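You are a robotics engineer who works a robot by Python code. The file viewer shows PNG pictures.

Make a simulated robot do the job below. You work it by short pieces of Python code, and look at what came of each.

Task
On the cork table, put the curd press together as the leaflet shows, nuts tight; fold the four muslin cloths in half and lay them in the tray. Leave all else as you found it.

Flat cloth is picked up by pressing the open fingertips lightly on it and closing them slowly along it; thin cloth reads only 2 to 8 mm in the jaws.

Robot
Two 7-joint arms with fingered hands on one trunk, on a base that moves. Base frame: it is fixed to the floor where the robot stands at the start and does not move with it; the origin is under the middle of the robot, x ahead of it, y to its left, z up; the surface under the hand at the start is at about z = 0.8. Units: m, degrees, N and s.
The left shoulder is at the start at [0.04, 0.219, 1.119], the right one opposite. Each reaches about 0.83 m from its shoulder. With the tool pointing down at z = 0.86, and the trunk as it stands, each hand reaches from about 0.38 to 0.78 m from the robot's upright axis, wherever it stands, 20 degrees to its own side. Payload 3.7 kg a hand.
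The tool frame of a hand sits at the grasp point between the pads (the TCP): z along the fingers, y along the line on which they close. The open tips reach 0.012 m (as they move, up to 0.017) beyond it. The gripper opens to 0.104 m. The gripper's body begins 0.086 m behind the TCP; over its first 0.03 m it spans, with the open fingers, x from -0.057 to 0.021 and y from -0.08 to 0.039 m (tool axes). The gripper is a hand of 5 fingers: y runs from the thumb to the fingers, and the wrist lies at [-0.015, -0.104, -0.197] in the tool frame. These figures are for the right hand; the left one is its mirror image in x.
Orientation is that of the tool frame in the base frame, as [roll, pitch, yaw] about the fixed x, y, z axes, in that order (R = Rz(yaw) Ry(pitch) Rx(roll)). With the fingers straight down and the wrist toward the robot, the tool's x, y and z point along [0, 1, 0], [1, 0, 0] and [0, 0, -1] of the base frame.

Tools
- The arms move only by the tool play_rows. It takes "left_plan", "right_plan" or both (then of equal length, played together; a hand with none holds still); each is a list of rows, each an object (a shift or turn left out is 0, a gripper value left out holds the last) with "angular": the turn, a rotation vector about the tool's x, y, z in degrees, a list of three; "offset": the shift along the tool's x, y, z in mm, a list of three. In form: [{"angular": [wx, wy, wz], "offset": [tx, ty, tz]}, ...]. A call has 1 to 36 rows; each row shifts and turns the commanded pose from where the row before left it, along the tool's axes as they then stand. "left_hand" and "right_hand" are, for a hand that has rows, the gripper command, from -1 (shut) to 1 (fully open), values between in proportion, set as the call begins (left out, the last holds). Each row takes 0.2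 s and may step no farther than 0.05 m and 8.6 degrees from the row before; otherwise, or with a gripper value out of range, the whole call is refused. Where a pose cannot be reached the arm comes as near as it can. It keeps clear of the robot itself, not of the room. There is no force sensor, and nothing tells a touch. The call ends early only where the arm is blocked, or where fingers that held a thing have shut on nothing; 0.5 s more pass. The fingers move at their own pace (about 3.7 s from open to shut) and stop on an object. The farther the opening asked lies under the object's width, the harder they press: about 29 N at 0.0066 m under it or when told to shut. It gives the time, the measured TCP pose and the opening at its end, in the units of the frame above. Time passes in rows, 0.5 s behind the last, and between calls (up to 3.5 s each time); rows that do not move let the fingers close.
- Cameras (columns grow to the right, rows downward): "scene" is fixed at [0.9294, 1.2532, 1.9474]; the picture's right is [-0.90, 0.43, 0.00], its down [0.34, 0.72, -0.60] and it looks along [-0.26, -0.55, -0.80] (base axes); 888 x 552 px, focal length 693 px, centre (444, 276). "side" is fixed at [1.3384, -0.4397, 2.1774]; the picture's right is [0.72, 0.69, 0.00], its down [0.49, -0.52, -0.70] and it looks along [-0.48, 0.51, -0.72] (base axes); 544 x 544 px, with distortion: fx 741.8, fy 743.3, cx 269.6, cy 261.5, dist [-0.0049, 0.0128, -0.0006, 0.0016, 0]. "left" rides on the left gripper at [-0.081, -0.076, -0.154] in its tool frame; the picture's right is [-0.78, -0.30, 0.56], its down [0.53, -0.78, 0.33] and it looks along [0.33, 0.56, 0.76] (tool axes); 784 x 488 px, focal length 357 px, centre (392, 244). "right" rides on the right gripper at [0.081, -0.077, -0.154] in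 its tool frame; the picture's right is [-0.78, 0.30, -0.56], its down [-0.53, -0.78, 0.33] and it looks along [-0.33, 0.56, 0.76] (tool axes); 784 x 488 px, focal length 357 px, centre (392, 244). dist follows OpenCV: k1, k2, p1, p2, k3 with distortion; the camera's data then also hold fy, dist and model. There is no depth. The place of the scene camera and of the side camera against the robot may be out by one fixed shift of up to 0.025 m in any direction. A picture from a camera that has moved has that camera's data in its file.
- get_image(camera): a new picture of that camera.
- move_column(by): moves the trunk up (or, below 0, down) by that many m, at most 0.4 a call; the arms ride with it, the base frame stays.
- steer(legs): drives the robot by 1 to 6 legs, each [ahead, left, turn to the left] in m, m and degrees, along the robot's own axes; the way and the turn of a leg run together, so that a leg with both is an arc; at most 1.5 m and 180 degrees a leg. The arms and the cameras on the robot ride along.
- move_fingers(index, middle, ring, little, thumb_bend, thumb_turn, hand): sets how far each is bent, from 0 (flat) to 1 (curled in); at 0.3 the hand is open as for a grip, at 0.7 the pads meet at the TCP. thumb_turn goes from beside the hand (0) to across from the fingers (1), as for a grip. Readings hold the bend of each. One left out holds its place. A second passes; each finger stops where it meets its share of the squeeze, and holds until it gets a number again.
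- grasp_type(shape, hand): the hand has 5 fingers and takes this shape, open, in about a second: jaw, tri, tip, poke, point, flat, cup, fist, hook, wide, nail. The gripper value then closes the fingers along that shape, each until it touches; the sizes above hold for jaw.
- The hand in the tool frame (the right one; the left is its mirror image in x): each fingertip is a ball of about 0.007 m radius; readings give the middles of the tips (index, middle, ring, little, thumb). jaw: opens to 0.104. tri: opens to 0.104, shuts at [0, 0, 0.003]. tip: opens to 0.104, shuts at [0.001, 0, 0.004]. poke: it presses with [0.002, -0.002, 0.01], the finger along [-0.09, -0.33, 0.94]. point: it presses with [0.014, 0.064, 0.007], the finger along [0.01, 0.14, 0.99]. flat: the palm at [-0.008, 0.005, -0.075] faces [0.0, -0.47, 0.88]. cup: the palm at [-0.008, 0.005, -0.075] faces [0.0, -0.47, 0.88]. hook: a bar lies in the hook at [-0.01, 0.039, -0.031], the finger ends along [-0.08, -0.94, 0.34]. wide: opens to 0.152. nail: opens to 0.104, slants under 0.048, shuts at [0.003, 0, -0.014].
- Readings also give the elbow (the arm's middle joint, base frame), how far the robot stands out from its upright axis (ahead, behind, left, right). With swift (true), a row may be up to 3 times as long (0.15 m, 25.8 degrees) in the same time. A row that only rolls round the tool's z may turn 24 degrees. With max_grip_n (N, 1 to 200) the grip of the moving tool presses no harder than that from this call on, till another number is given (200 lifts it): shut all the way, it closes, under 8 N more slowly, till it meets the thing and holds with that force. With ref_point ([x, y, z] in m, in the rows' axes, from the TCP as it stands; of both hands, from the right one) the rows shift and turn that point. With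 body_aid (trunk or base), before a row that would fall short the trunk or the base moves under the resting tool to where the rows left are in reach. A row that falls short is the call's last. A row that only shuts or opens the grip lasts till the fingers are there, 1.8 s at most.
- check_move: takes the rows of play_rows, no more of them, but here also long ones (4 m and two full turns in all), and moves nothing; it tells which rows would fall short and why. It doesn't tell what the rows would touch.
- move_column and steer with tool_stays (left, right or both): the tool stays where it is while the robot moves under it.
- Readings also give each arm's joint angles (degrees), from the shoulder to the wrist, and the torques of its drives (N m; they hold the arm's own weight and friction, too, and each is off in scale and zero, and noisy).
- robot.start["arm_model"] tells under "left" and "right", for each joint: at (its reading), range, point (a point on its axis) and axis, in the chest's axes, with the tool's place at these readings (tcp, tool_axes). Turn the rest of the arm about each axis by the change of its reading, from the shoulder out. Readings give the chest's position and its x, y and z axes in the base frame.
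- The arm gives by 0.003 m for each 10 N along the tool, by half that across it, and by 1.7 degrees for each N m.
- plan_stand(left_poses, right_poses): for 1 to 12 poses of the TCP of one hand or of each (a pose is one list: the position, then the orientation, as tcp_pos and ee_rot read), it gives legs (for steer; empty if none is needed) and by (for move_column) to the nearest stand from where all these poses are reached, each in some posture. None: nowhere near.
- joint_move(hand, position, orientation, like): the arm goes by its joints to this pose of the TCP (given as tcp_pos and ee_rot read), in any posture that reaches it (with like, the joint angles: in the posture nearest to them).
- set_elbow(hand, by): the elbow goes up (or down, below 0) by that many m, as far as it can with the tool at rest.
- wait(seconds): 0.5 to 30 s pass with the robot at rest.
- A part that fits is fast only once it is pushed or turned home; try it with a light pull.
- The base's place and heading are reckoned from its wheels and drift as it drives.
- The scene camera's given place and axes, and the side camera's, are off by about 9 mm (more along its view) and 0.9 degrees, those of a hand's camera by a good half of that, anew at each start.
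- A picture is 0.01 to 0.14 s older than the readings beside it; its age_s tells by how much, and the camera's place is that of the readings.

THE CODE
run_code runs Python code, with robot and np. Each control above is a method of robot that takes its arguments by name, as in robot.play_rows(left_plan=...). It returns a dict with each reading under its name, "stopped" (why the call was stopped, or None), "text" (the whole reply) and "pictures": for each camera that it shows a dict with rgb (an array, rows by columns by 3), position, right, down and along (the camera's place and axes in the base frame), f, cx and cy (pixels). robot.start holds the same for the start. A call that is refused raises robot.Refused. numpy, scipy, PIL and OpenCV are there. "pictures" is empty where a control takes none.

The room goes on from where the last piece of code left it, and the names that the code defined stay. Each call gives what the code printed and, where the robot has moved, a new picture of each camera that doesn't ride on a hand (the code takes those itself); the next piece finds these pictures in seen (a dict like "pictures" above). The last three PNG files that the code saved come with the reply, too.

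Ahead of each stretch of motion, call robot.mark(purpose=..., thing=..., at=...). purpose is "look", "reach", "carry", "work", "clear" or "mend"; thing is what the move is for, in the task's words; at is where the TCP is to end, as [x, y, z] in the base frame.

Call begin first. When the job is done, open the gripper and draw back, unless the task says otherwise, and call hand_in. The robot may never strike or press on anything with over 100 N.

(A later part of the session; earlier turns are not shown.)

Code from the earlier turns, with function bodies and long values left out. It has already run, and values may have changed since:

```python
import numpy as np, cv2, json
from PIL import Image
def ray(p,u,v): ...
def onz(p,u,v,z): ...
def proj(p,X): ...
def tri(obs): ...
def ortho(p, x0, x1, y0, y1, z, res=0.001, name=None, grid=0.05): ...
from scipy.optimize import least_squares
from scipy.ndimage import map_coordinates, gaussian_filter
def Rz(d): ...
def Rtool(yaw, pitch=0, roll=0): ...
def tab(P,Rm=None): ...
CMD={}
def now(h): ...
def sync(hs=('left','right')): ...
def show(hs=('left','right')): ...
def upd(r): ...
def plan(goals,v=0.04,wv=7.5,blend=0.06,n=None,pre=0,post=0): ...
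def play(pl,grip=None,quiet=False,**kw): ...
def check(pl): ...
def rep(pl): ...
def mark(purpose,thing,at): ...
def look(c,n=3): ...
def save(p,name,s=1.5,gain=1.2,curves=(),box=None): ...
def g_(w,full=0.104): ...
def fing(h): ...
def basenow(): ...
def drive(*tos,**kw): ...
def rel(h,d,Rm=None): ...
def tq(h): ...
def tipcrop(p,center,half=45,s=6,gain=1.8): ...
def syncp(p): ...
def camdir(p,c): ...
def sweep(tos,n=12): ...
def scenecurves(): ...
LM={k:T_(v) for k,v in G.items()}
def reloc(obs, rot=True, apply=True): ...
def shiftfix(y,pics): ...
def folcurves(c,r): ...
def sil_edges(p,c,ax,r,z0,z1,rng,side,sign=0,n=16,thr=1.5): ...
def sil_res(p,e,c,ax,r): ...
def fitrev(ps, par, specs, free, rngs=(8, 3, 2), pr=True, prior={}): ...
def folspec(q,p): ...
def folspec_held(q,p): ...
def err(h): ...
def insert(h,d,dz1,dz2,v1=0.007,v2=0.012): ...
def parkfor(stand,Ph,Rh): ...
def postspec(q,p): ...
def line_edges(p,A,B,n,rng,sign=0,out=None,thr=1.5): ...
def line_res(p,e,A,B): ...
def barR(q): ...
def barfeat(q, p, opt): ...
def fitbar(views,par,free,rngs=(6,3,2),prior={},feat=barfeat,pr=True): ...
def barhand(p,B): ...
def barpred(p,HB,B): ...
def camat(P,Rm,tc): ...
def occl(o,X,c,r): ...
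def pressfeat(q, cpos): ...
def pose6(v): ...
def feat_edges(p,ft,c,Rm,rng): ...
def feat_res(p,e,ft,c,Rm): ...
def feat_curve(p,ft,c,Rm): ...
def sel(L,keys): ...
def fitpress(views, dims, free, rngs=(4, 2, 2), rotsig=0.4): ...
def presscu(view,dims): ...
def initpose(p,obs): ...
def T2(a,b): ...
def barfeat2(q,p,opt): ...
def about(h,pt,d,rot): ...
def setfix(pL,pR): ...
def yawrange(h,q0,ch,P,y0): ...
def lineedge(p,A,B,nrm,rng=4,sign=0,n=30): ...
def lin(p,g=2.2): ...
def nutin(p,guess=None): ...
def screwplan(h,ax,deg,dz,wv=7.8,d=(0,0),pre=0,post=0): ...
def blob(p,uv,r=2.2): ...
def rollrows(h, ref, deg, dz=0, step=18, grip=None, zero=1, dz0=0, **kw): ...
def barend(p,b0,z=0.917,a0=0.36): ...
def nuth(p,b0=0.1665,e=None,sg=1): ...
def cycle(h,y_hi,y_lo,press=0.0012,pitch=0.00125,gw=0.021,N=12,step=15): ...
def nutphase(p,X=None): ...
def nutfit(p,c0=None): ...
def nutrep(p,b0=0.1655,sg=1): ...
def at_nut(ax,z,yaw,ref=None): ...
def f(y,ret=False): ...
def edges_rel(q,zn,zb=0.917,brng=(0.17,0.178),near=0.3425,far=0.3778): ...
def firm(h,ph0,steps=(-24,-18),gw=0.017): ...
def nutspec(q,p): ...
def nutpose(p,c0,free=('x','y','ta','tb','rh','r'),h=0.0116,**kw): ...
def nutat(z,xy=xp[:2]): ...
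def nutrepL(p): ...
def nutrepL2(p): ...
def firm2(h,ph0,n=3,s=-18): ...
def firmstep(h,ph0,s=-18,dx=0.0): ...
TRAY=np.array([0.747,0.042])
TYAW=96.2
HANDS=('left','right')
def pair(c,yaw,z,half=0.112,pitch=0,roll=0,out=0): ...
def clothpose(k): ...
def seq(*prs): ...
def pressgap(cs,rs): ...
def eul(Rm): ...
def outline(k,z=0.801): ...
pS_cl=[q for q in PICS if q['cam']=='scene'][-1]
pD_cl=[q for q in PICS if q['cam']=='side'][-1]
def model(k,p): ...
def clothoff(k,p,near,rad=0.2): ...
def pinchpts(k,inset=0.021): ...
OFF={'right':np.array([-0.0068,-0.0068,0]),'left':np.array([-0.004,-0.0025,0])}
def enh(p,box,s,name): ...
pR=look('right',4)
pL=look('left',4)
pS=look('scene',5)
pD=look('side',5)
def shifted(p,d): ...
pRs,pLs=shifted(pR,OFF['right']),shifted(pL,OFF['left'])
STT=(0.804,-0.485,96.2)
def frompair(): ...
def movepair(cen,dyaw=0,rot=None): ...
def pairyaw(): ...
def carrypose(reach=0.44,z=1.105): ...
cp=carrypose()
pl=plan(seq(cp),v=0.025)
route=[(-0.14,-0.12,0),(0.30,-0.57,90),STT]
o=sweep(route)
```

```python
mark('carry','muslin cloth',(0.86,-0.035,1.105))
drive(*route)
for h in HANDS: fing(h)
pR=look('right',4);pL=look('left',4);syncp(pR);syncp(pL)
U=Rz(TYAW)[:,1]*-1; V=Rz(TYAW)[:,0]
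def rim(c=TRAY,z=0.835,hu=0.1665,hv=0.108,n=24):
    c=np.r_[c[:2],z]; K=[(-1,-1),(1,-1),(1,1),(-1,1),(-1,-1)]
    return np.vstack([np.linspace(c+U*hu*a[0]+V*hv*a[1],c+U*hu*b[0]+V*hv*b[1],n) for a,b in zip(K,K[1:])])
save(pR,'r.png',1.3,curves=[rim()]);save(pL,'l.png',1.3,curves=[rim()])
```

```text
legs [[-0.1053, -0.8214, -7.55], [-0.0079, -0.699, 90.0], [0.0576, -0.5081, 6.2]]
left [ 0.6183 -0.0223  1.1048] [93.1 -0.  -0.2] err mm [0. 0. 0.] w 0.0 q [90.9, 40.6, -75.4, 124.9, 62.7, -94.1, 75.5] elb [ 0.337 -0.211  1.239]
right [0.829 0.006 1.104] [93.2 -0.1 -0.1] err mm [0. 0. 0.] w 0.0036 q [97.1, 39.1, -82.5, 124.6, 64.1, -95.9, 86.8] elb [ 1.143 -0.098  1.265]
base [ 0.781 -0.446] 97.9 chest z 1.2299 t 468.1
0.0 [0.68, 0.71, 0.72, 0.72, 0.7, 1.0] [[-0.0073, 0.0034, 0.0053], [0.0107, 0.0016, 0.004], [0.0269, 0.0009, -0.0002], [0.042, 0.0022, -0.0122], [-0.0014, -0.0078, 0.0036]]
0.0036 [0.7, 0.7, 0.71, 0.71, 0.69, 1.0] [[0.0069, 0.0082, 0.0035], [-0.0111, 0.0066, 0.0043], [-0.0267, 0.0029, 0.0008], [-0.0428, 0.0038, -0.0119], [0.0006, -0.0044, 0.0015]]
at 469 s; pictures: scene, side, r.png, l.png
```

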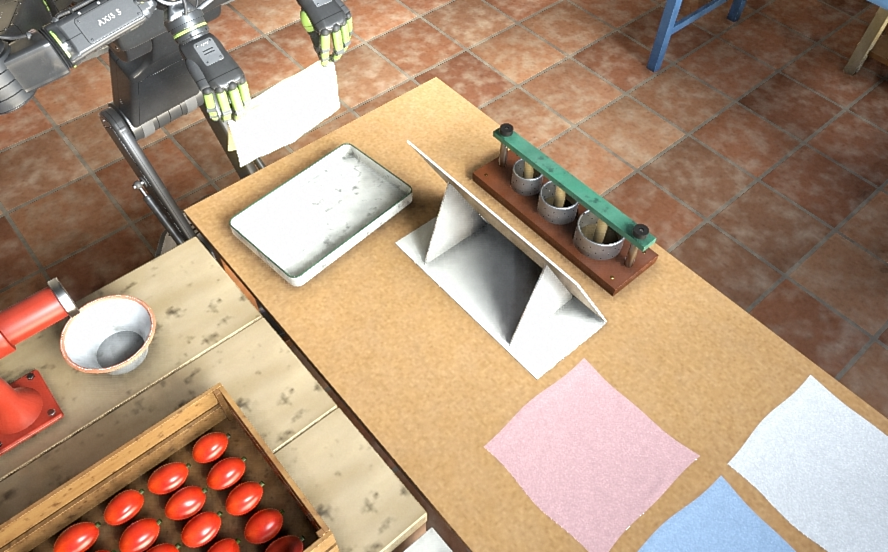

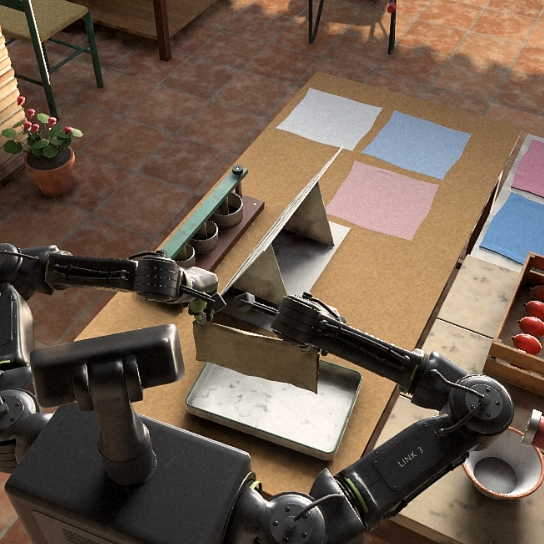

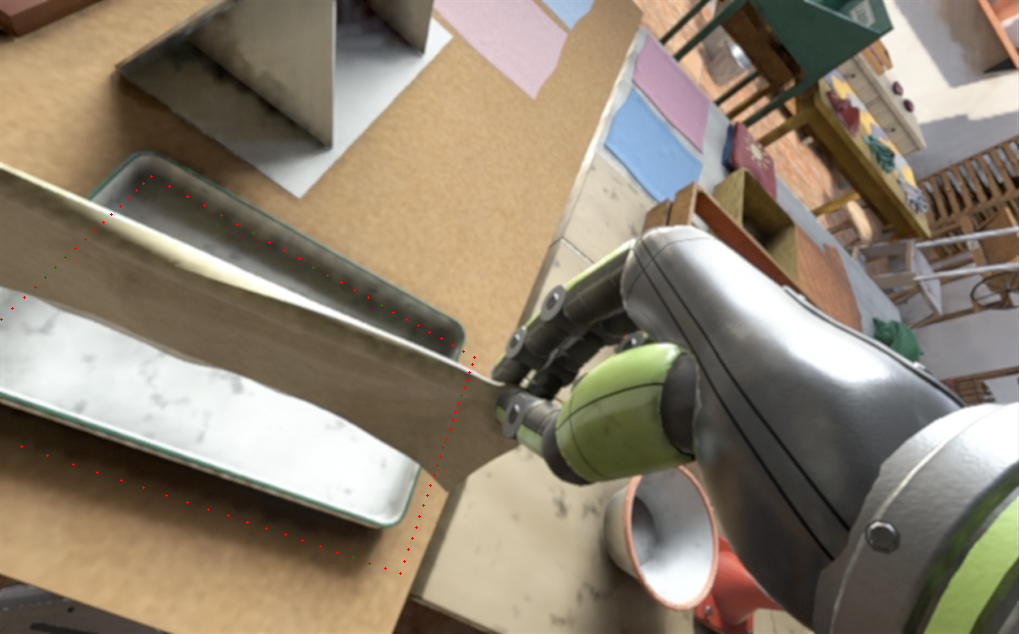

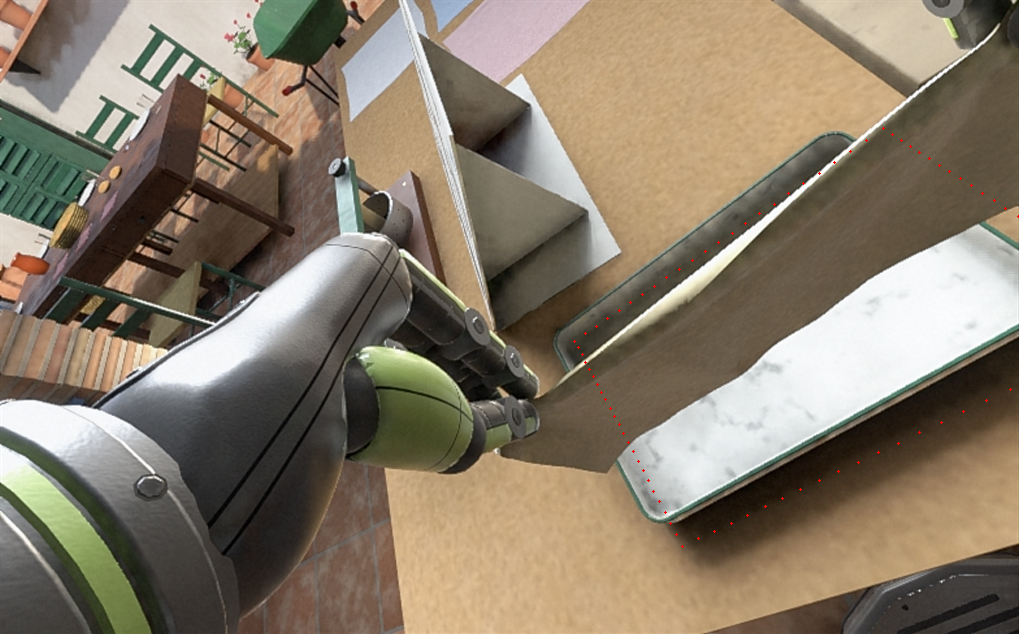

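```python
reloc([(pR,LM['st1'],(230.8,152.3)),(pR,LM['st3'],(89.5,52.5)),(pR,LM['st2'],(348.5,27.7)),(pR,LM['pink'],(411.5,76.2)),(pL,LM['st1'],(477.7,195.4)),(pL,LM['st2'],(401.5,56.2))])
def green(p):
    im=np.asarray(p['rgb'],float); return gaussian_filter((im[...,1]-im[...,0])/(im.sum(2)/3+25),0.6)
def rimobs(p,c,yaw,z,hu,hv,rng):
    Uu=-Rz(yaw)[:,1];Vv=Rz(yaw)[:,0]; c=np.r_[c[:2],z]; g=green(p); out=[]; H,W_=g.shape
    for ax,sg,n,t,hh,ht in ((0,1,Uu,Vv,hu,hv),(0,-1,Uu,Vv,hu,hv),(1,1,Vv,Uu,hv,hu),(1,-1,Vv,Uu,hv,hu)):
        for s in np.arange(-ht+0.025,ht-0.024,0.006):
            Q=c+n*sg*(hh+np.arange(-rng,rng,0.0003))[:,None]+t*s; uv=proj(p,Q)
            if uv.min()<2 or uv[:,0].max()>W_-3 or uv[:,1].max()>H-3: continue
            val=map_coordinates(g,[uv[:,1],uv[:,0]],order=1); i=val.argmax()
            if val[i]>0.09 and 2<i<len(val)-3:
                w=np.maximum(val-0.7*val[i],0)*(abs(np.arange(len(val))-i)<10); out.append((ax,sg,(w@uv)/w.sum()))
    return out
def fitrim(ps,free=('a','b','yaw'),start=None,rngs=(0.012,0.005),pr=True):
    par=dict(a=TRAY[0],b=TRAY[1],yaw=TYAW,z=RIMZ,hu=HU,hv=HV); par.update(start or {}); sc=np.array([1 if k=='yaw' else 1000 for k in free])
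    for rng in rngs:
        O=[(p,rimobs(p,(par['a'],par['b']),par['yaw'],par['z'],par['hu'],par['hv'],rng)) for p in ps]
        RY=[(ax,sg,*ray(p,*uv)) for p,o in O for ax,sg,uv in o]
        def f(y):
            q={**par,**dict(zip(free,y/sc))}; Rr=Rz(q['yaw']); r=[]
            for ax,sg,o,d in RY:
                X=o+d*(q['z']-o[2])/d[2]-[q['a'],q['b'],0]; r.append(sg*(X@(-Rr[:,1]))-q['hu'] if ax==0 else sg*(X@Rr[:,0])-q['hv'])
            return np.array(r)*1000
        s_=least_squares(f,np.array([par[k] for k in free])*sc,loss='cauchy',f_scale=0.6); par.update(zip(free,s_.x/sc))
    if pr: print([p['cam'] for p in ps],{k:round(float(par[k]),4) for k in free},'n',len(RY),'inl',(abs(s_.fun)<1).sum(),'ends',sum(r[0]==0 for r in RY))
    return par
RIMZ,HU,HV=0.835,0.1665,0.108
T_fix=fitrim([pS_cl,pD_cl],free=('a','b','yaw','z','hu','hv'))
TRAY=np.array([T_fix['a'],T_fix['b']]);TYAW=T_fix['yaw'];RIMZ,HU,HV=T_fix['z'],T_fix['hu'],T_fix['hv']; U=-Rz(TYAW)[:,1]; V=Rz(TYAW)[:,0]
TR=fitrim([pR]);TL=fitrim([pL]); _=fitrim([pR],free=('a','b','yaw','z'));_=fitrim([pL],free=('a','b','yaw','z'))
show()
pS=look('scene',4);pD=look('side',4)
Image.fromarray(np.hstack([tipcrop(pS,(285,110),75,4.5,0.8),tipcrop(pD,(258,350),75,4.5,1.4)])).save('c2.png')
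```

```text
reloc [ 21.61 -21.18  -1.08] res px [-0.5 -0.1 -2.5 -0.3  0.5 -0.6  0.  -0.8  2.  -3.1  1.4 -2.8]
['scene', 'side'] {'a': -0.3906, 'b': 0.5673, 'yaw': 96.3759, 'z': 1.9312, 'hu': 0.1665, 'hv': 0.2093} n 0 inl 0 ends 0
['right'] {'a': -0.3906, 'b': 0.5673, 'yaw': 96.3759} n 0 inl 0 ends 0
['left'] {'a': -0.3906, 'b': 0.5673, 'yaw': 96.3759} n 0 inl 0 ends 0
['right'] {'a': -0.3906, 'b': 0.5673, 'yaw': 96.3759, 'z': 1.9312} n 0 inl 0 ends 0
['left'] {'a': -0.3906, 'b': 0.5673, 'yaw': 96.3759, 'z': 1.9312} n 0 inl 0 ends 0
left [ 0.6338 -0.0456  1.1048] [92.1 -0.  -0.2] err mm [-2.   1.7 -0.3] w 0.0 q [90.9, 40.6, -75.4, 124.9, 62.7, -94.1, 75.5] elb [ 0.348 -0.229  1.239]
right [ 0.845  -0.0213  1.104 ] [92.2 -0.1 -0.1] err mm [-2.3 -0.4  0.1] w 0.0036 q [97.1, 39.1, -82.5, 124.6, 64.1, -95.9, 86.8] elb [ 1.157 -0.132  1.265]
base [ 0.788 -0.473] 96.9 chest z 1.2299 t 468.1
at 469 s; pictures: c2.png
```

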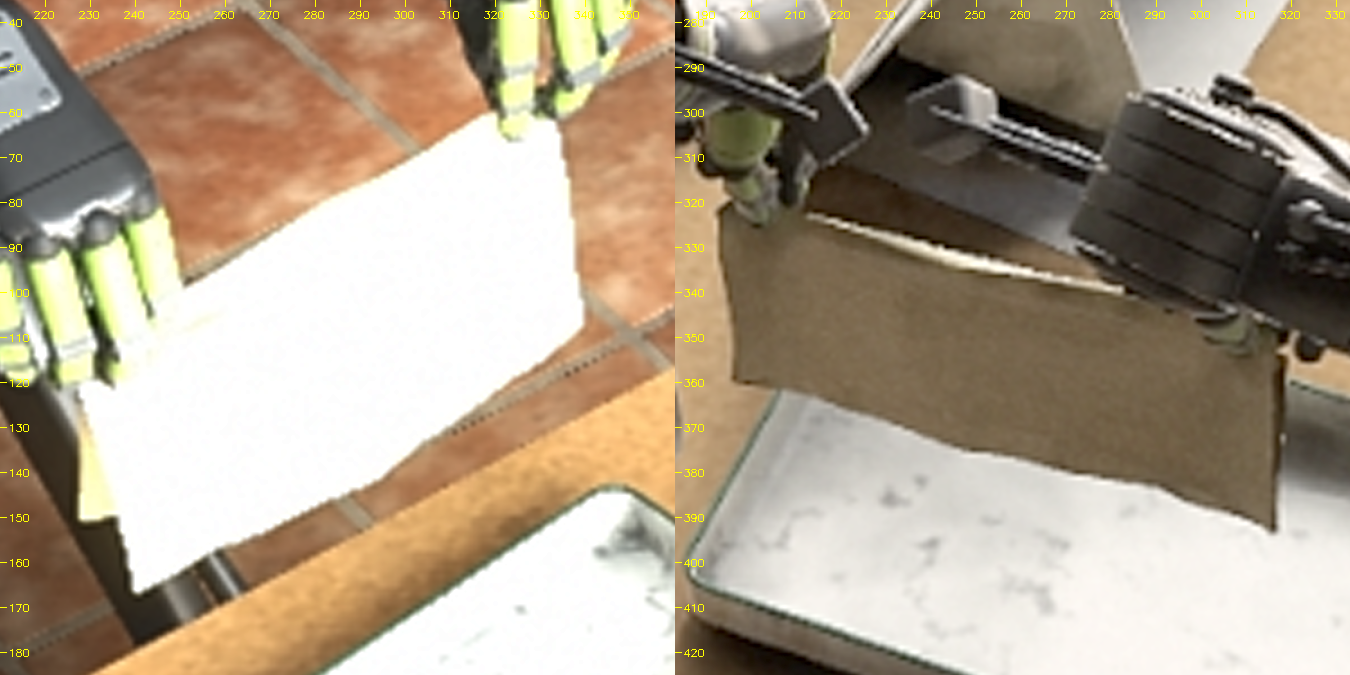

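```python
TRAY=np.array([0.747,0.042]);TYAW=96.2;RIMZ,HU,HV=0.835,0.1665,0.108; U=-Rz(TYAW)[:,1]; V=Rz(TYAW)[:,0]
def rimobs(p,c,yaw,z,hu,hv,rng):
    Uu=-Rz(yaw)[:,1];Vv=Rz(yaw)[:,0]; c=np.r_[c[:2],z]; g=green(p); out=[]; H,W_=g.shape
    for ax,sg,n,t,hh,ht in ((0,1,Uu,Vv,hu,hv),(0,-1,Uu,Vv,hu,hv),(1,1,Vv,Uu,hv,hu),(1,-1,Vv,Uu,hv,hu)):
        for s in np.arange(-ht+0.025,ht-0.024,0.006):
            Q=c+n*sg*(hh+np.arange(-rng,rng,0.0003))[:,None]+t*s; uv=proj(p,Q)
            if uv.min()<2 or uv[:,0].max()>W_-3 or uv[:,1].max()>H-3: continue
            val=map_coordinates(g,[uv[:,1],uv[:,0]],order=1); i=val.argmax()
            if val[i]>0.03 and val[i]-max(val[0],val[-1])>0.025 and 2<i<len(val)-3:
                w=np.maximum(val-(val[i]-0.4*(val[i]-max(val[0],val[-1]))),0)*(abs(np.arange(len(val))-i)<10); out.append((ax,sg,(w@uv)/w.sum()))
    return out
TR=fitrim([pR]);TL=fitrim([pL]); _=fitrim([pR],free=('a','b','yaw','hu','hv'));_=fitrim([pL],free=('a','b','yaw','hu','hv'))
sync(); syncp(pR); syncp(pL); show()
def rimc(T): 
    c=np.array([T['a'],T['b'],T['z']]);Uu=-Rz(T['yaw'])[:,1];Vv=Rz(T['yaw'])[:,0];K=[(-1,-1),(1,-1),(1,1),(-1,1),(-1,-1)]
    return np.vstack([np.linspace(c+Uu*T['hu']*a[0]+Vv*T['hv']*a[1],c+Uu*T['hu']*b[0]+Vv*T['hv']*b[1],24) for a,b in zip(K,K[1:])])
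save(pR,'r.png',1.3,curves=[rimc(TR)]);save(pL,'l.png',1.3,curves=[rimc(TL)])
for nm,o in [('near right',[(pR,344,378),(pD,316.6,393.3),(pS,227.8,150.6)]),('near left',[(pL,467,363.5),(pD,196.2,359.7)])]: print(nm,tri(o))
for h,(u,v_) in (('right',(239.7,167.3)),('left',(340,107))):
    o,d=ray(pS,u,v_); P=now(h)[0]; X=o+d*(((P-o)@V)+0.003)/(d@V); print('far',h,X.round(3),P.round(3))
```

```text
['right'] {'a': 0.744, 'b': 0.0408, 'yaw': 96.4066} n 97 inl 63 ends 16
['left'] {'a': 0.7419, 'b': 0.0409, 'yaw': 96.7508} n 106 inl 101 ends 15
['right'] {'a': 0.7442, 'b': 0.0398, 'yaw': 96.2212, 'hu': 0.1663, 'hv': 0.1068} n 102 inl 93 ends 16
['left'] {'a': 0.7427, 'b': 0.0409, 'yaw': 96.8194, 'hu': 0.1674, 'hv': 0.1075} n 105 inl 105 ends 14
left [ 0.6338 -0.0456  1.1048] [92.1 -0.  -0.2] err mm [-2.   1.7 -0.3] w 0.0 q [90.9, 40.6, -75.4, 124.9, 62.7, -94.1, 75.5] elb [ 0.348 -0.229  1.239]
right [ 0.845  -0.0213  1.104 ] [92.2 -0.1 -0.1] err mm [-2.3 -0.4  0.1] w 0.0036 q [97.1, 39.1, -82.5, 124.6, 64.1, -95.9, 86.8] elb [ 1.157 -0.132  1.265]
base [ 0.788 -0.473] 96.9 chest z 1.2299 t 468.1
near right (array([ 0.87723869, -0.04222434,  1.00783229]), [0.0014, 0.001, 0.0012])
near left (array([ 0.61974259, -0.06152046,  0.97576904]), [0.0, 0.0])
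far right [ 0.875 -0.015  0.983] [ 0.845 -0.021  1.104]
far left [ 0.621 -0.044  0.976] [ 0.634 -0.046  1.105]
at 469 s; pictures: r.png, l.png
```

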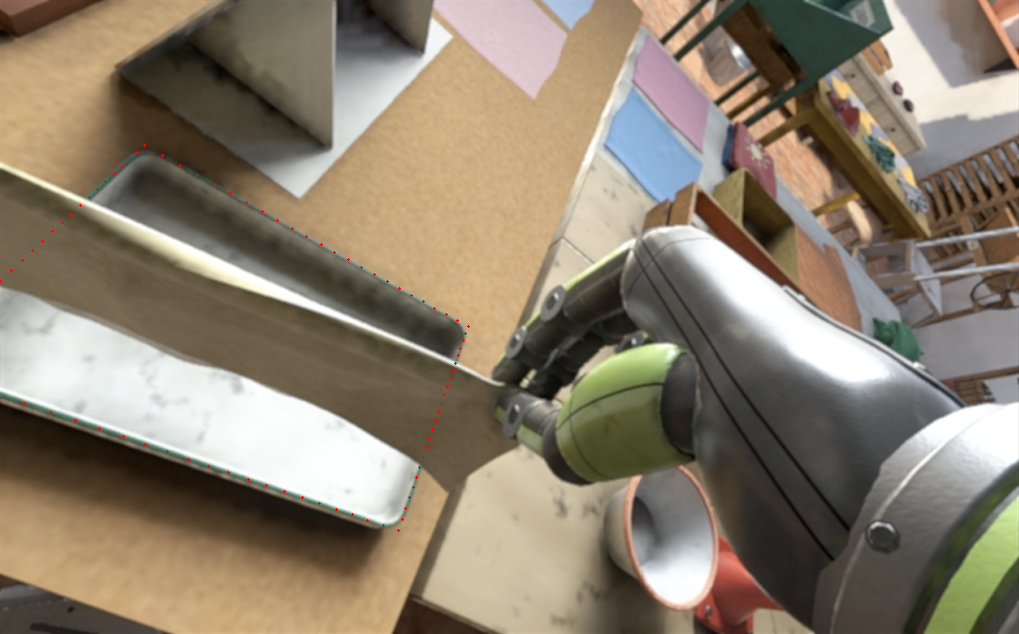

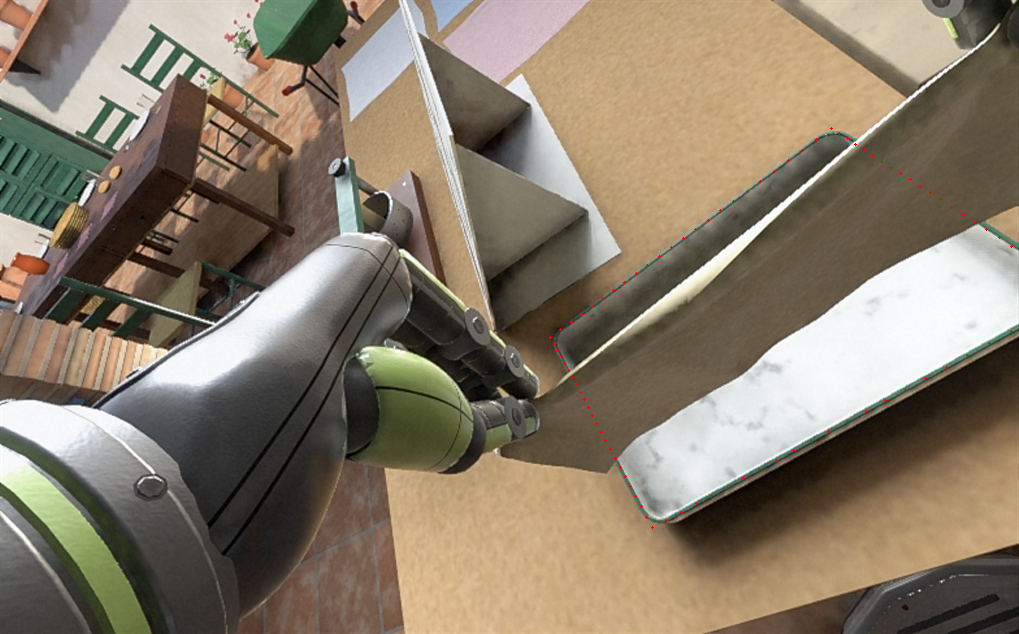

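```python
TC=np.array([0.743,0.0405,0]); TY=96.5
def traypose(s,z,du=-0.002): return movepair(TC+V*s+U*du+[0,0,z],TY-pairyaw())
pl=plan(seq(traypose(-0.086,1.0),traypose(-0.084,0.95)),v=0.025,blend=0.02); rep(pl)
mark('carry','muslin cloth',traypose(0.055,0.824)['right'][0])
pl1=plan(seq(traypose(-0.085,0.98),traypose(-0.082,0.936),traypose(-0.06,0.921),traypose(-0.03,0.897)),v=0.016,blend=0.012)
play(pl1)
pR=look('right',3);pL=look('left',3);pS=look('scene',3);pD=look('side',3)
save(pR,'r.png',1.2);save(pL,'l.png',1.2)
Image.fromarray(np.hstack([tipcrop(pS,(315,195),90,3.7,0.8),tipcrop(pD,(270,390),90,3.7,1.4)])).save('c2.png')
```

```text
left 9 rows; max ik err 0.0002 min leaflet clr 0.177 q end [ 73.  41. -89. 126.  37. -83.  82.] elbow end [ 0.35 -0.24  1.16] min margin 16
right 9 rows; max ik err 0.0001 min leaflet clr 0.253 q end [ 80.  41. -97. 126.  39. -86.  95.] elbow end [ 1.16 -0.14  1.18] min margin 15
every row is in reach
left fingertips at the last pose, as now bent (base frame): [[0.621, 0.139, 0.945], [0.605, 0.131, 0.946], [0.59, 0.124, 0.95], [0.575, 0.121, 0.962], [0.619, 0.126, 0.946]]
right fingertips at the last pose, as now bent (base frame): [[0.802, 0.222, 0.945], [0.82, 0.227, 0.945], [0.836, 0.228, 0.949], [0.851, 0.234, 0.961], [0.812, 0.212, 0.948]]
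left [ 6.384e-01 -5.000e-04  8.968e-01] [91.4  0.3  0. ] err mm [ 0.   1.1 -0.8] w 0.0 q [69.3, 37.4, -91.2, 111.0, 32.8, -72.4, 77.7] elb [ 0.364 -0.234  1.137]
right [0.8492 0.0222 0.8958] [91.5 -0.2 -0.1] err mm [-0.9 -0.4 -0.6] w 0.0036 q [75.1, 37.2, -98.5, 111.7, 34.4, -76.3, 90.8] elb [ 1.148 -0.134  1.16 ]
base [ 0.789 -0.473] 96.9 chest z 1.2299 t 472.4
at 472 s; pictures: scene, side, r.png, l.png, c2.png
```

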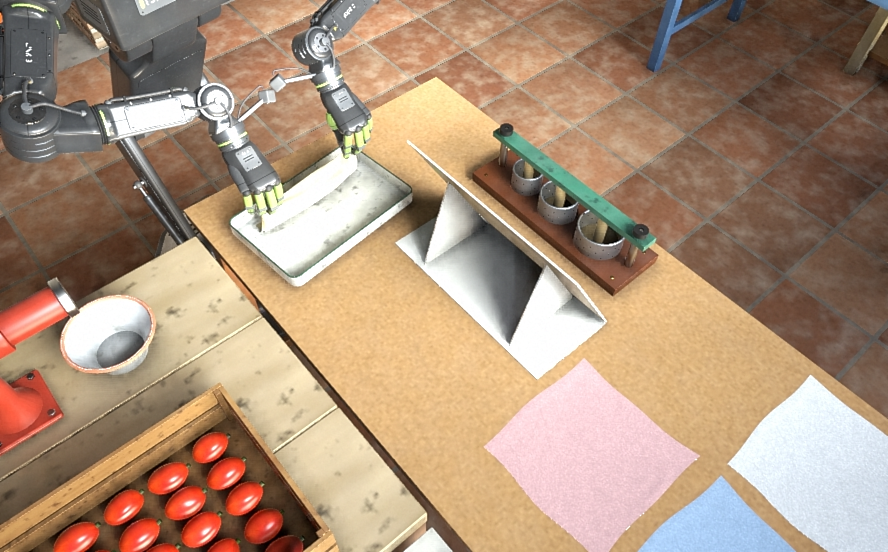

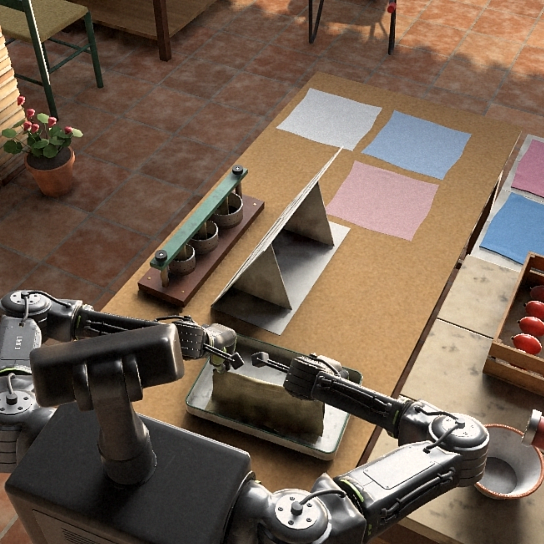

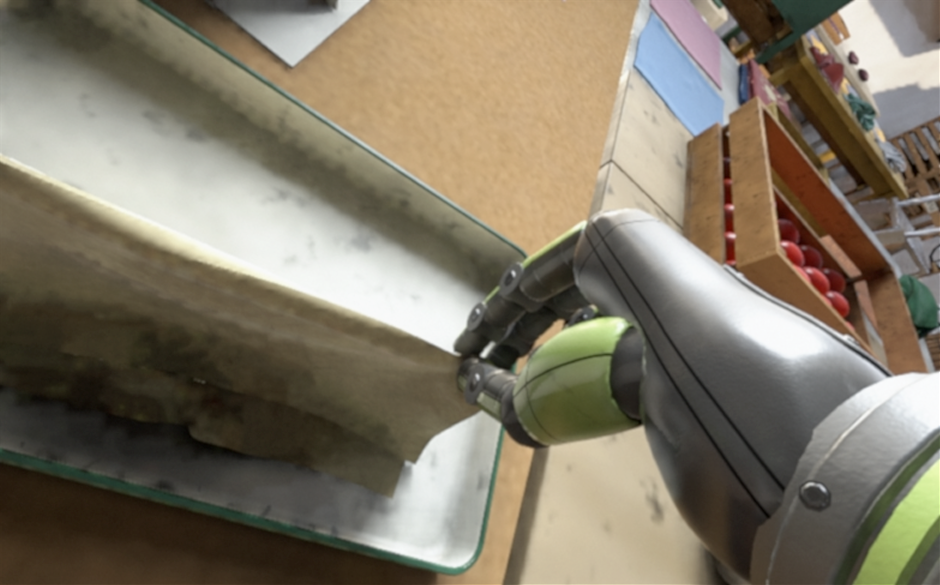

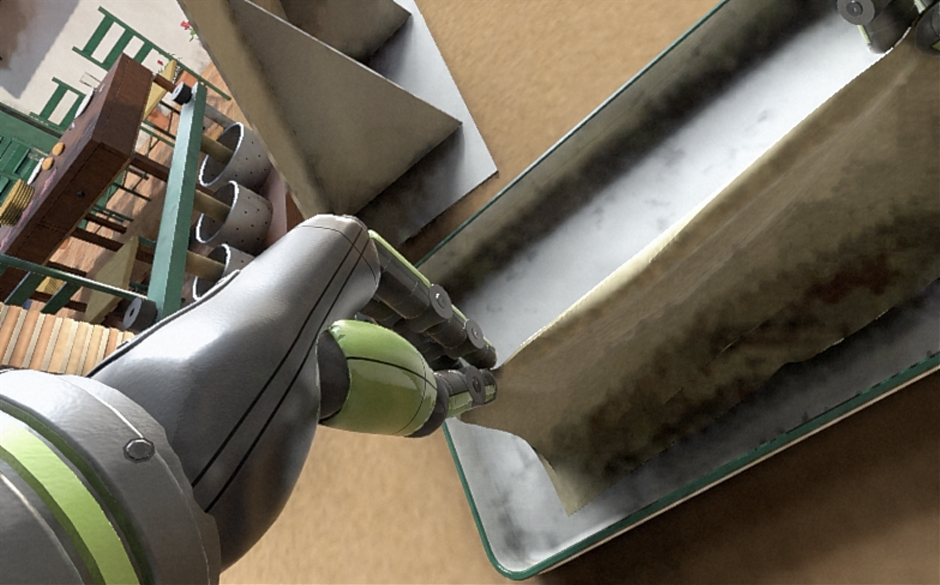

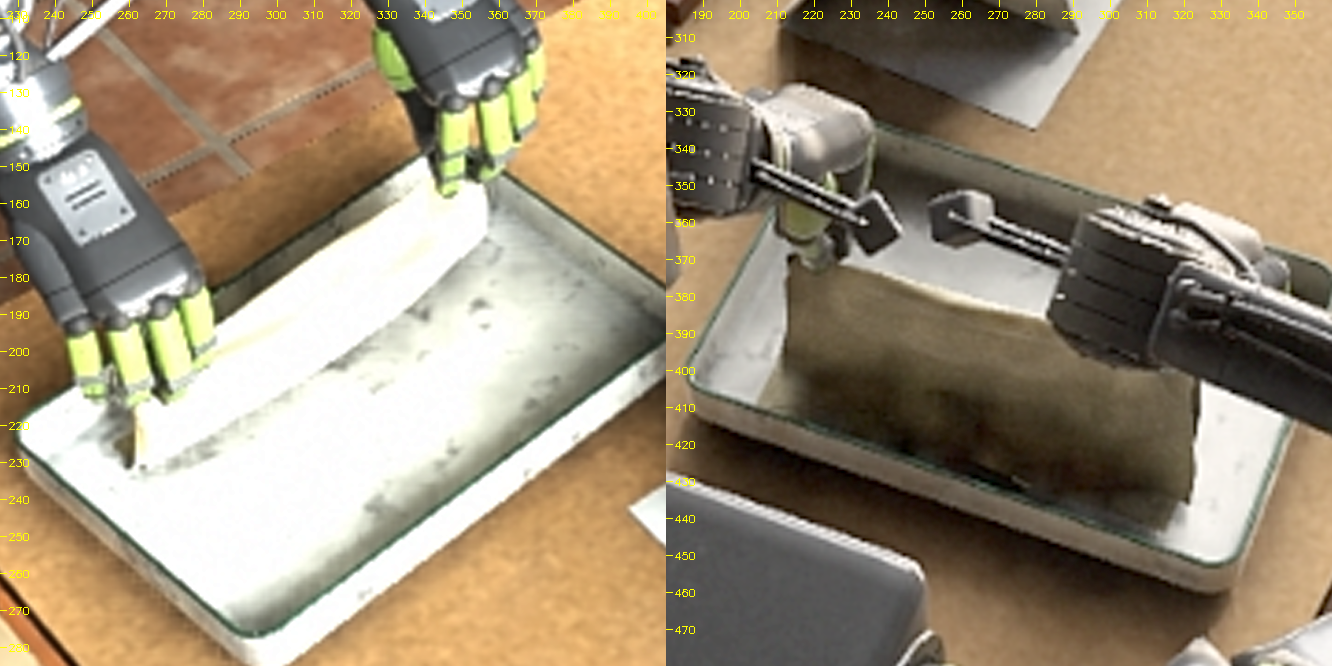

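```python
play(plan(seq(traypose(0.02,0.856),traypose(0.057,0.826)),v=0.014,blend=0.01))
pR0=look('right',3);pL0=look('left',3)
mark('clear','muslin cloth',traypose(0.055,0.93)['right'][0])
play(plan(seq(traypose(0.06,0.86),traypose(0.03,0.95)),v=0.022,pre=1,blend=0.02),grip={'left':g_(0.024),'right':g_(0.024)})
pR=look('right',4);pL=look('left',4);pS=look('scene',4);pD=look('side',4)
Image.fromarray(np.hstack([tipcrop(pL0,(420,330),140,2.4,1.5),tipcrop(pR0,(364,330),140,2.4,1.4)])).save('c.png')
save(pR,'r.png',1.4);save(pL,'l.png',1.4)
```

```text
left [0.6284 0.0857 0.8257] [91.4  0.1  0.1] err mm [-0.6  0.9 -0.9] w 0.0 q [65.7, 27.7, -92.3, 82.8, 33.7, -55.6, 69.0] elb [ 0.408 -0.211  1.111]
right [0.839  0.1082 0.8247] [91.6 -0.   0.1] err mm [-1.8 -0.8 -0.7] w 0.0036 q [69.9, 27.9, -99.1, 84.0, 33.7, -59.5, 82.9] elb [ 1.102 -0.123  1.128]
base [ 0.789 -0.473] 96.9 chest z 1.2305 t 474.9
left [0.6317 0.0585 0.9496] [91.5  0.2 -0.1] err mm [-0.1  0.4 -1. ] w 0.0248 q [76.8, 34.3, -87.8, 101.0, 43.9, -70.7, 68.6] elb [ 0.376 -0.213  1.168]
right [0.8425 0.0822 0.9485] [91.4  0.1  0.2] err mm [-1.2 -0.  -0.9] w 0.0238 q [82.4, 34.7, -95.5, 101.9, 44.6, -73.3, 81.7] elb [ 1.135 -0.121  1.192]
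base [ 0.789 -0.473] 96.9 chest z 1.2292 t 478.0
at 478 s; pictures: scene, side, c.png, r.png, l.png
```

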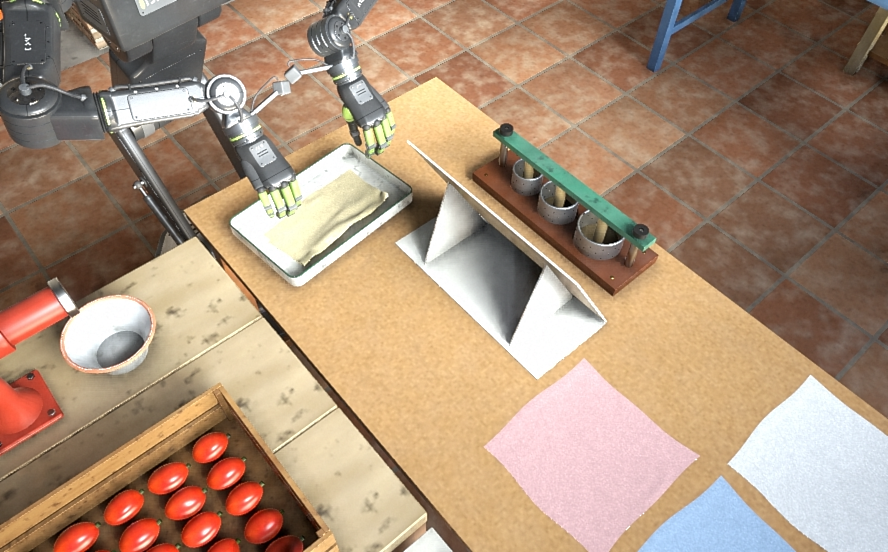

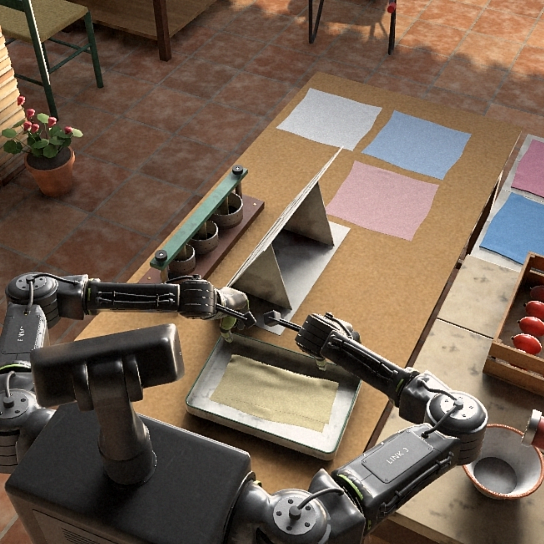

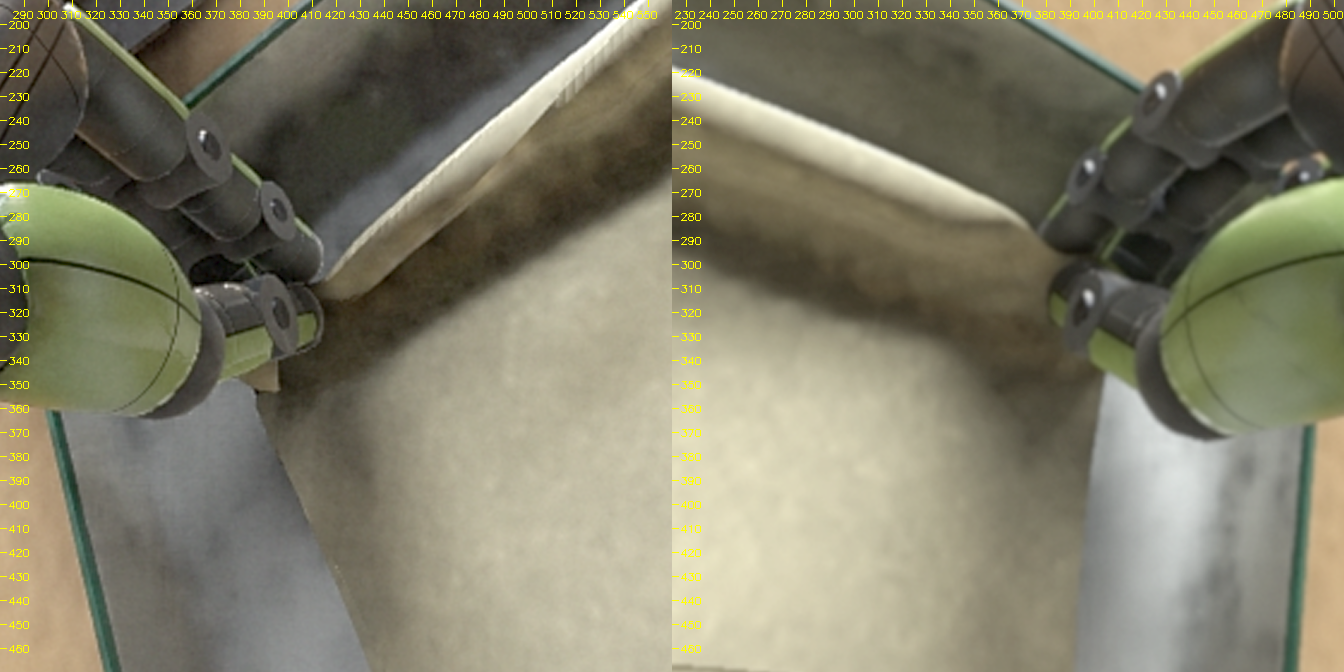

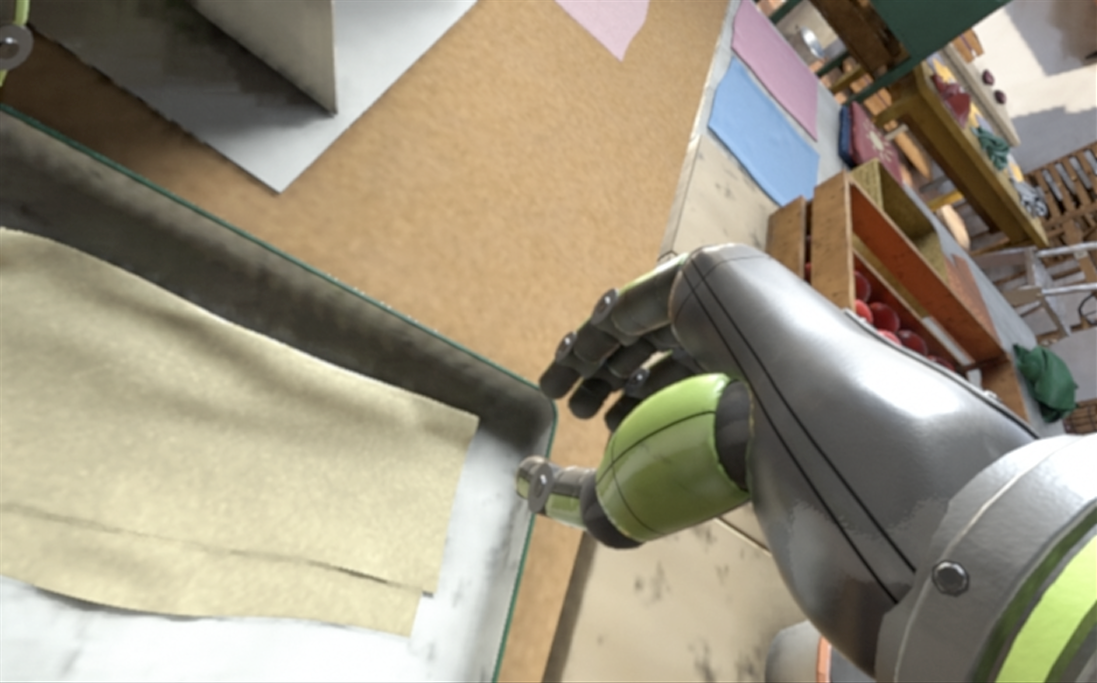

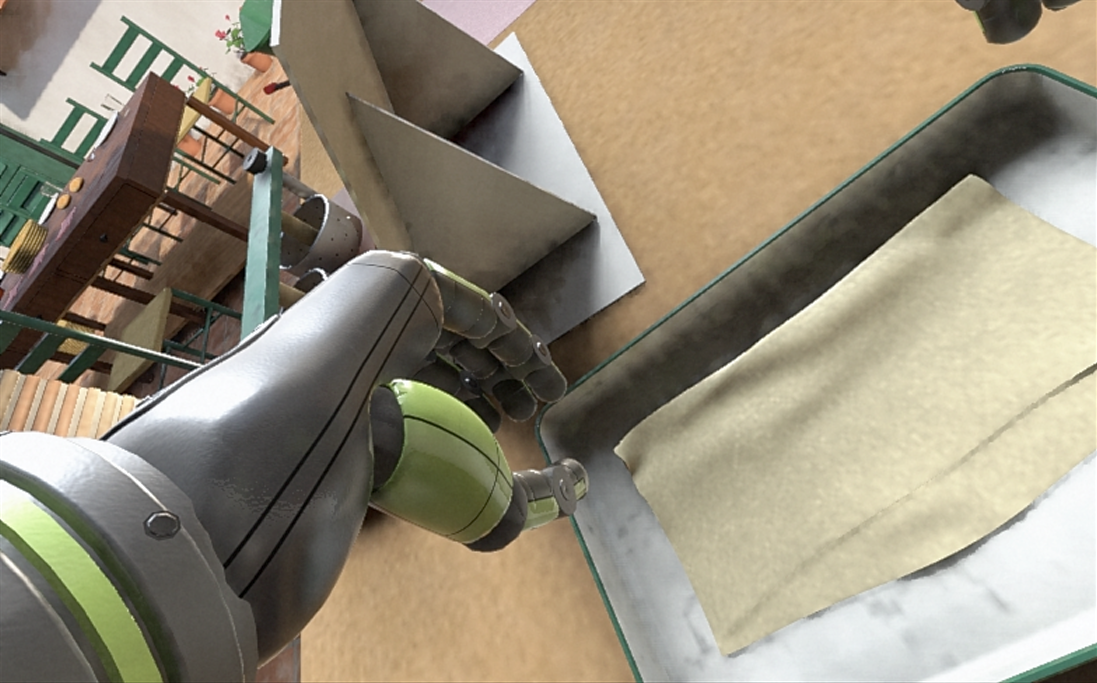

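```python
def trayview(p,z,res=0.0005,hu=0.18,hv=0.12,c=None,gain=None):
    c=np.r_[(TC if p['cam'] in HANDS else TRAY)[:2],z]; us=np.arange(-hu,hu,res);vs=np.arange(hv,-hv,-res); UU,VV=np.meshgrid(us,vs)
    uv=proj(p,c+UU.reshape(-1,1)*U+VV.reshape(-1,1)*V).astype(np.float32)
    im=np.ascontiguousarray(cv2.remap(np.asarray(p['rgb']).astype(np.uint8),uv[:,0].reshape(UU.shape),uv[:,1].reshape(UU.shape),cv2.INTER_CUBIC))
    for u_ in np.arange(-0.15,0.151,0.05):
        for v_ in np.arange(-0.1,0.101,0.05): cv2.drawMarker(im,(int((u_+hu)/res),int((hv-v_)/res)),(255,0,0),0,6,1)
    return im
def trayviews(z,name='o.png'):
    Image.fromarray(np.vstack([np.hstack([trayview(pL,z),trayview(pR,z)]),np.hstack([trayview(pS,z),trayview(pD,z)])])).save(name)
trayviews(0.806)
```

```text
at 478 s; pictures: o.png
```

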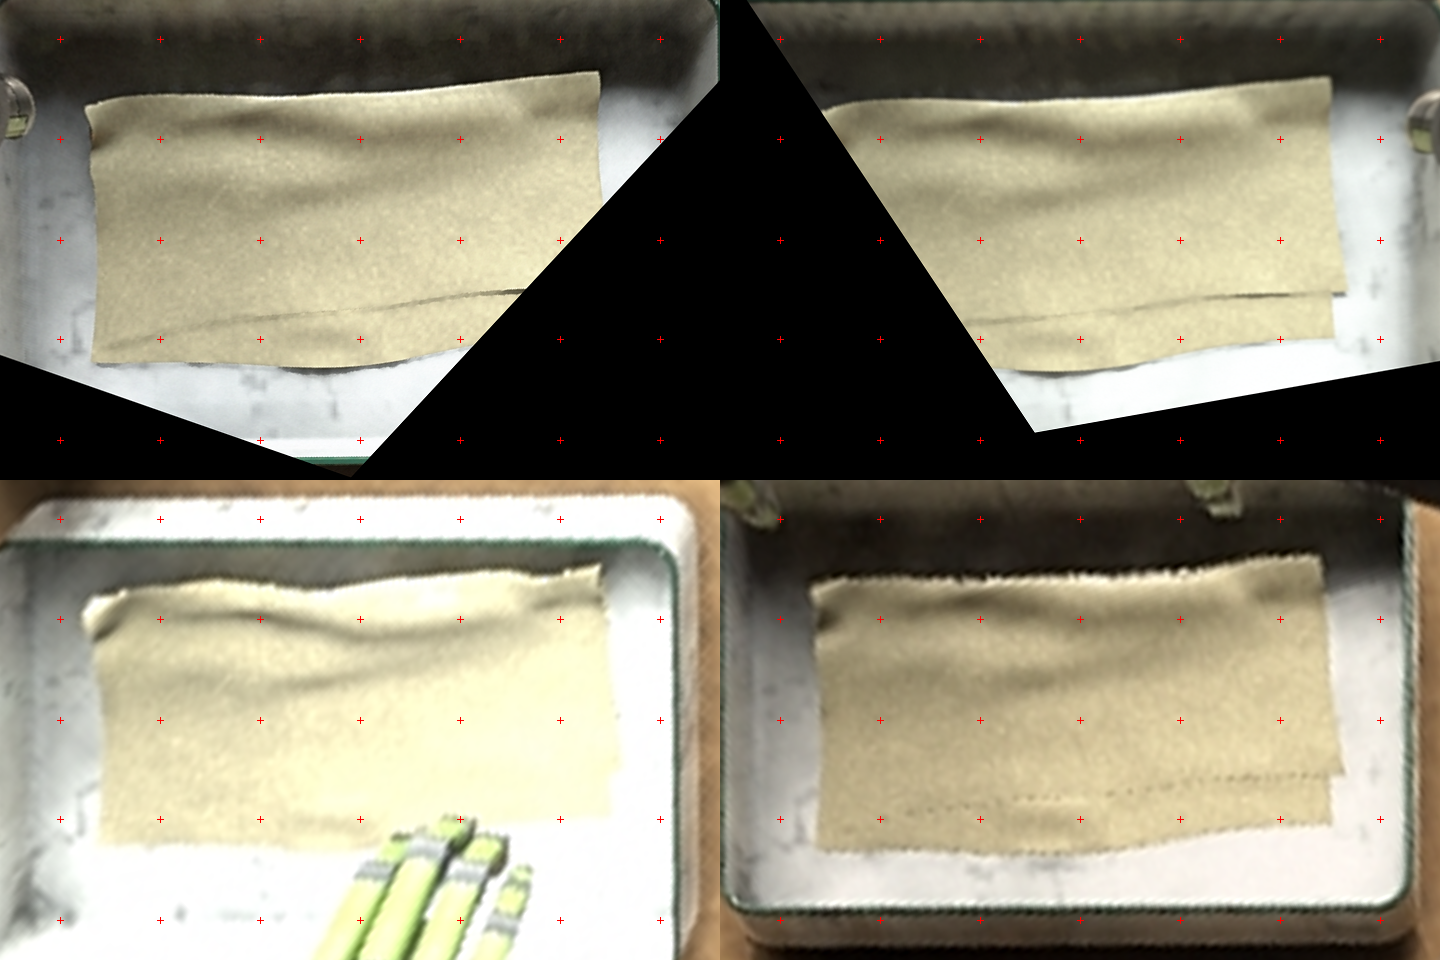

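```python
def tp(u,v,z,yaw=None): return (TC+U*u+V*v+[0,0,z],Rtool(TY if yaw is None else yaw))
pl=plan({'right':[tp(0.10,0.012,0.89),tp(0.072,0.002,0.84),tp(0.072,0.002,0.8155)]},v=0.02,blend=0.015); print(check(pl)[:60])
mark('work','muslin cloth',tp(0.072,-0.02,0.8155)[0]); play(pl); t0=tq('right')
pR0=look('right',4)
play(plan({'right':[tp(0.072,-0.012,0.8155)]},v=0.005)); print((tq('right')-t0).round(1))
pR=look('right',4);pL=look('left',4)
Image.fromarray(np.vstack([np.hstack([trayview(pR0,0.806),trayview(pR,0.806)]),np.hstack([trayview(pL,0.806),cv2.resize(np.asarray(pR['rgb']).astype(np.uint8),(720,480))])])).save('o.png')
```

```text
every row is in reach
right fingertips at the last pose, as 
right [0.8126 0.0493 0.8146] [96.4 -0.3  0.1] err mm [-1.8 -1.  -0.9] w 0.0238 q [67.8, 28.3, -101.0, 94.2, 28.4, -64.0, 87.6] elb [ 1.105 -0.128  1.117]
base [ 0.789 -0.473] 96.9 chest z 1.2293 t 480.3
right [0.8146 0.0361 0.8148] [96.3 -0.3  0.1] err mm [-1.3 -0.2 -0.7] w 0.0238 q [68.1, 29.2, -102.3, 97.4, 27.4, -65.4, 90.0] elb [ 1.109 -0.13   1.119]
base [ 0.789 -0.473] 96.9 chest z 1.2288 t 481.6
[-0.3 -0.1  1.  -0.7 -0.2  0.  -0.1]
at 482 s; pictures: scene, side, o.png
```

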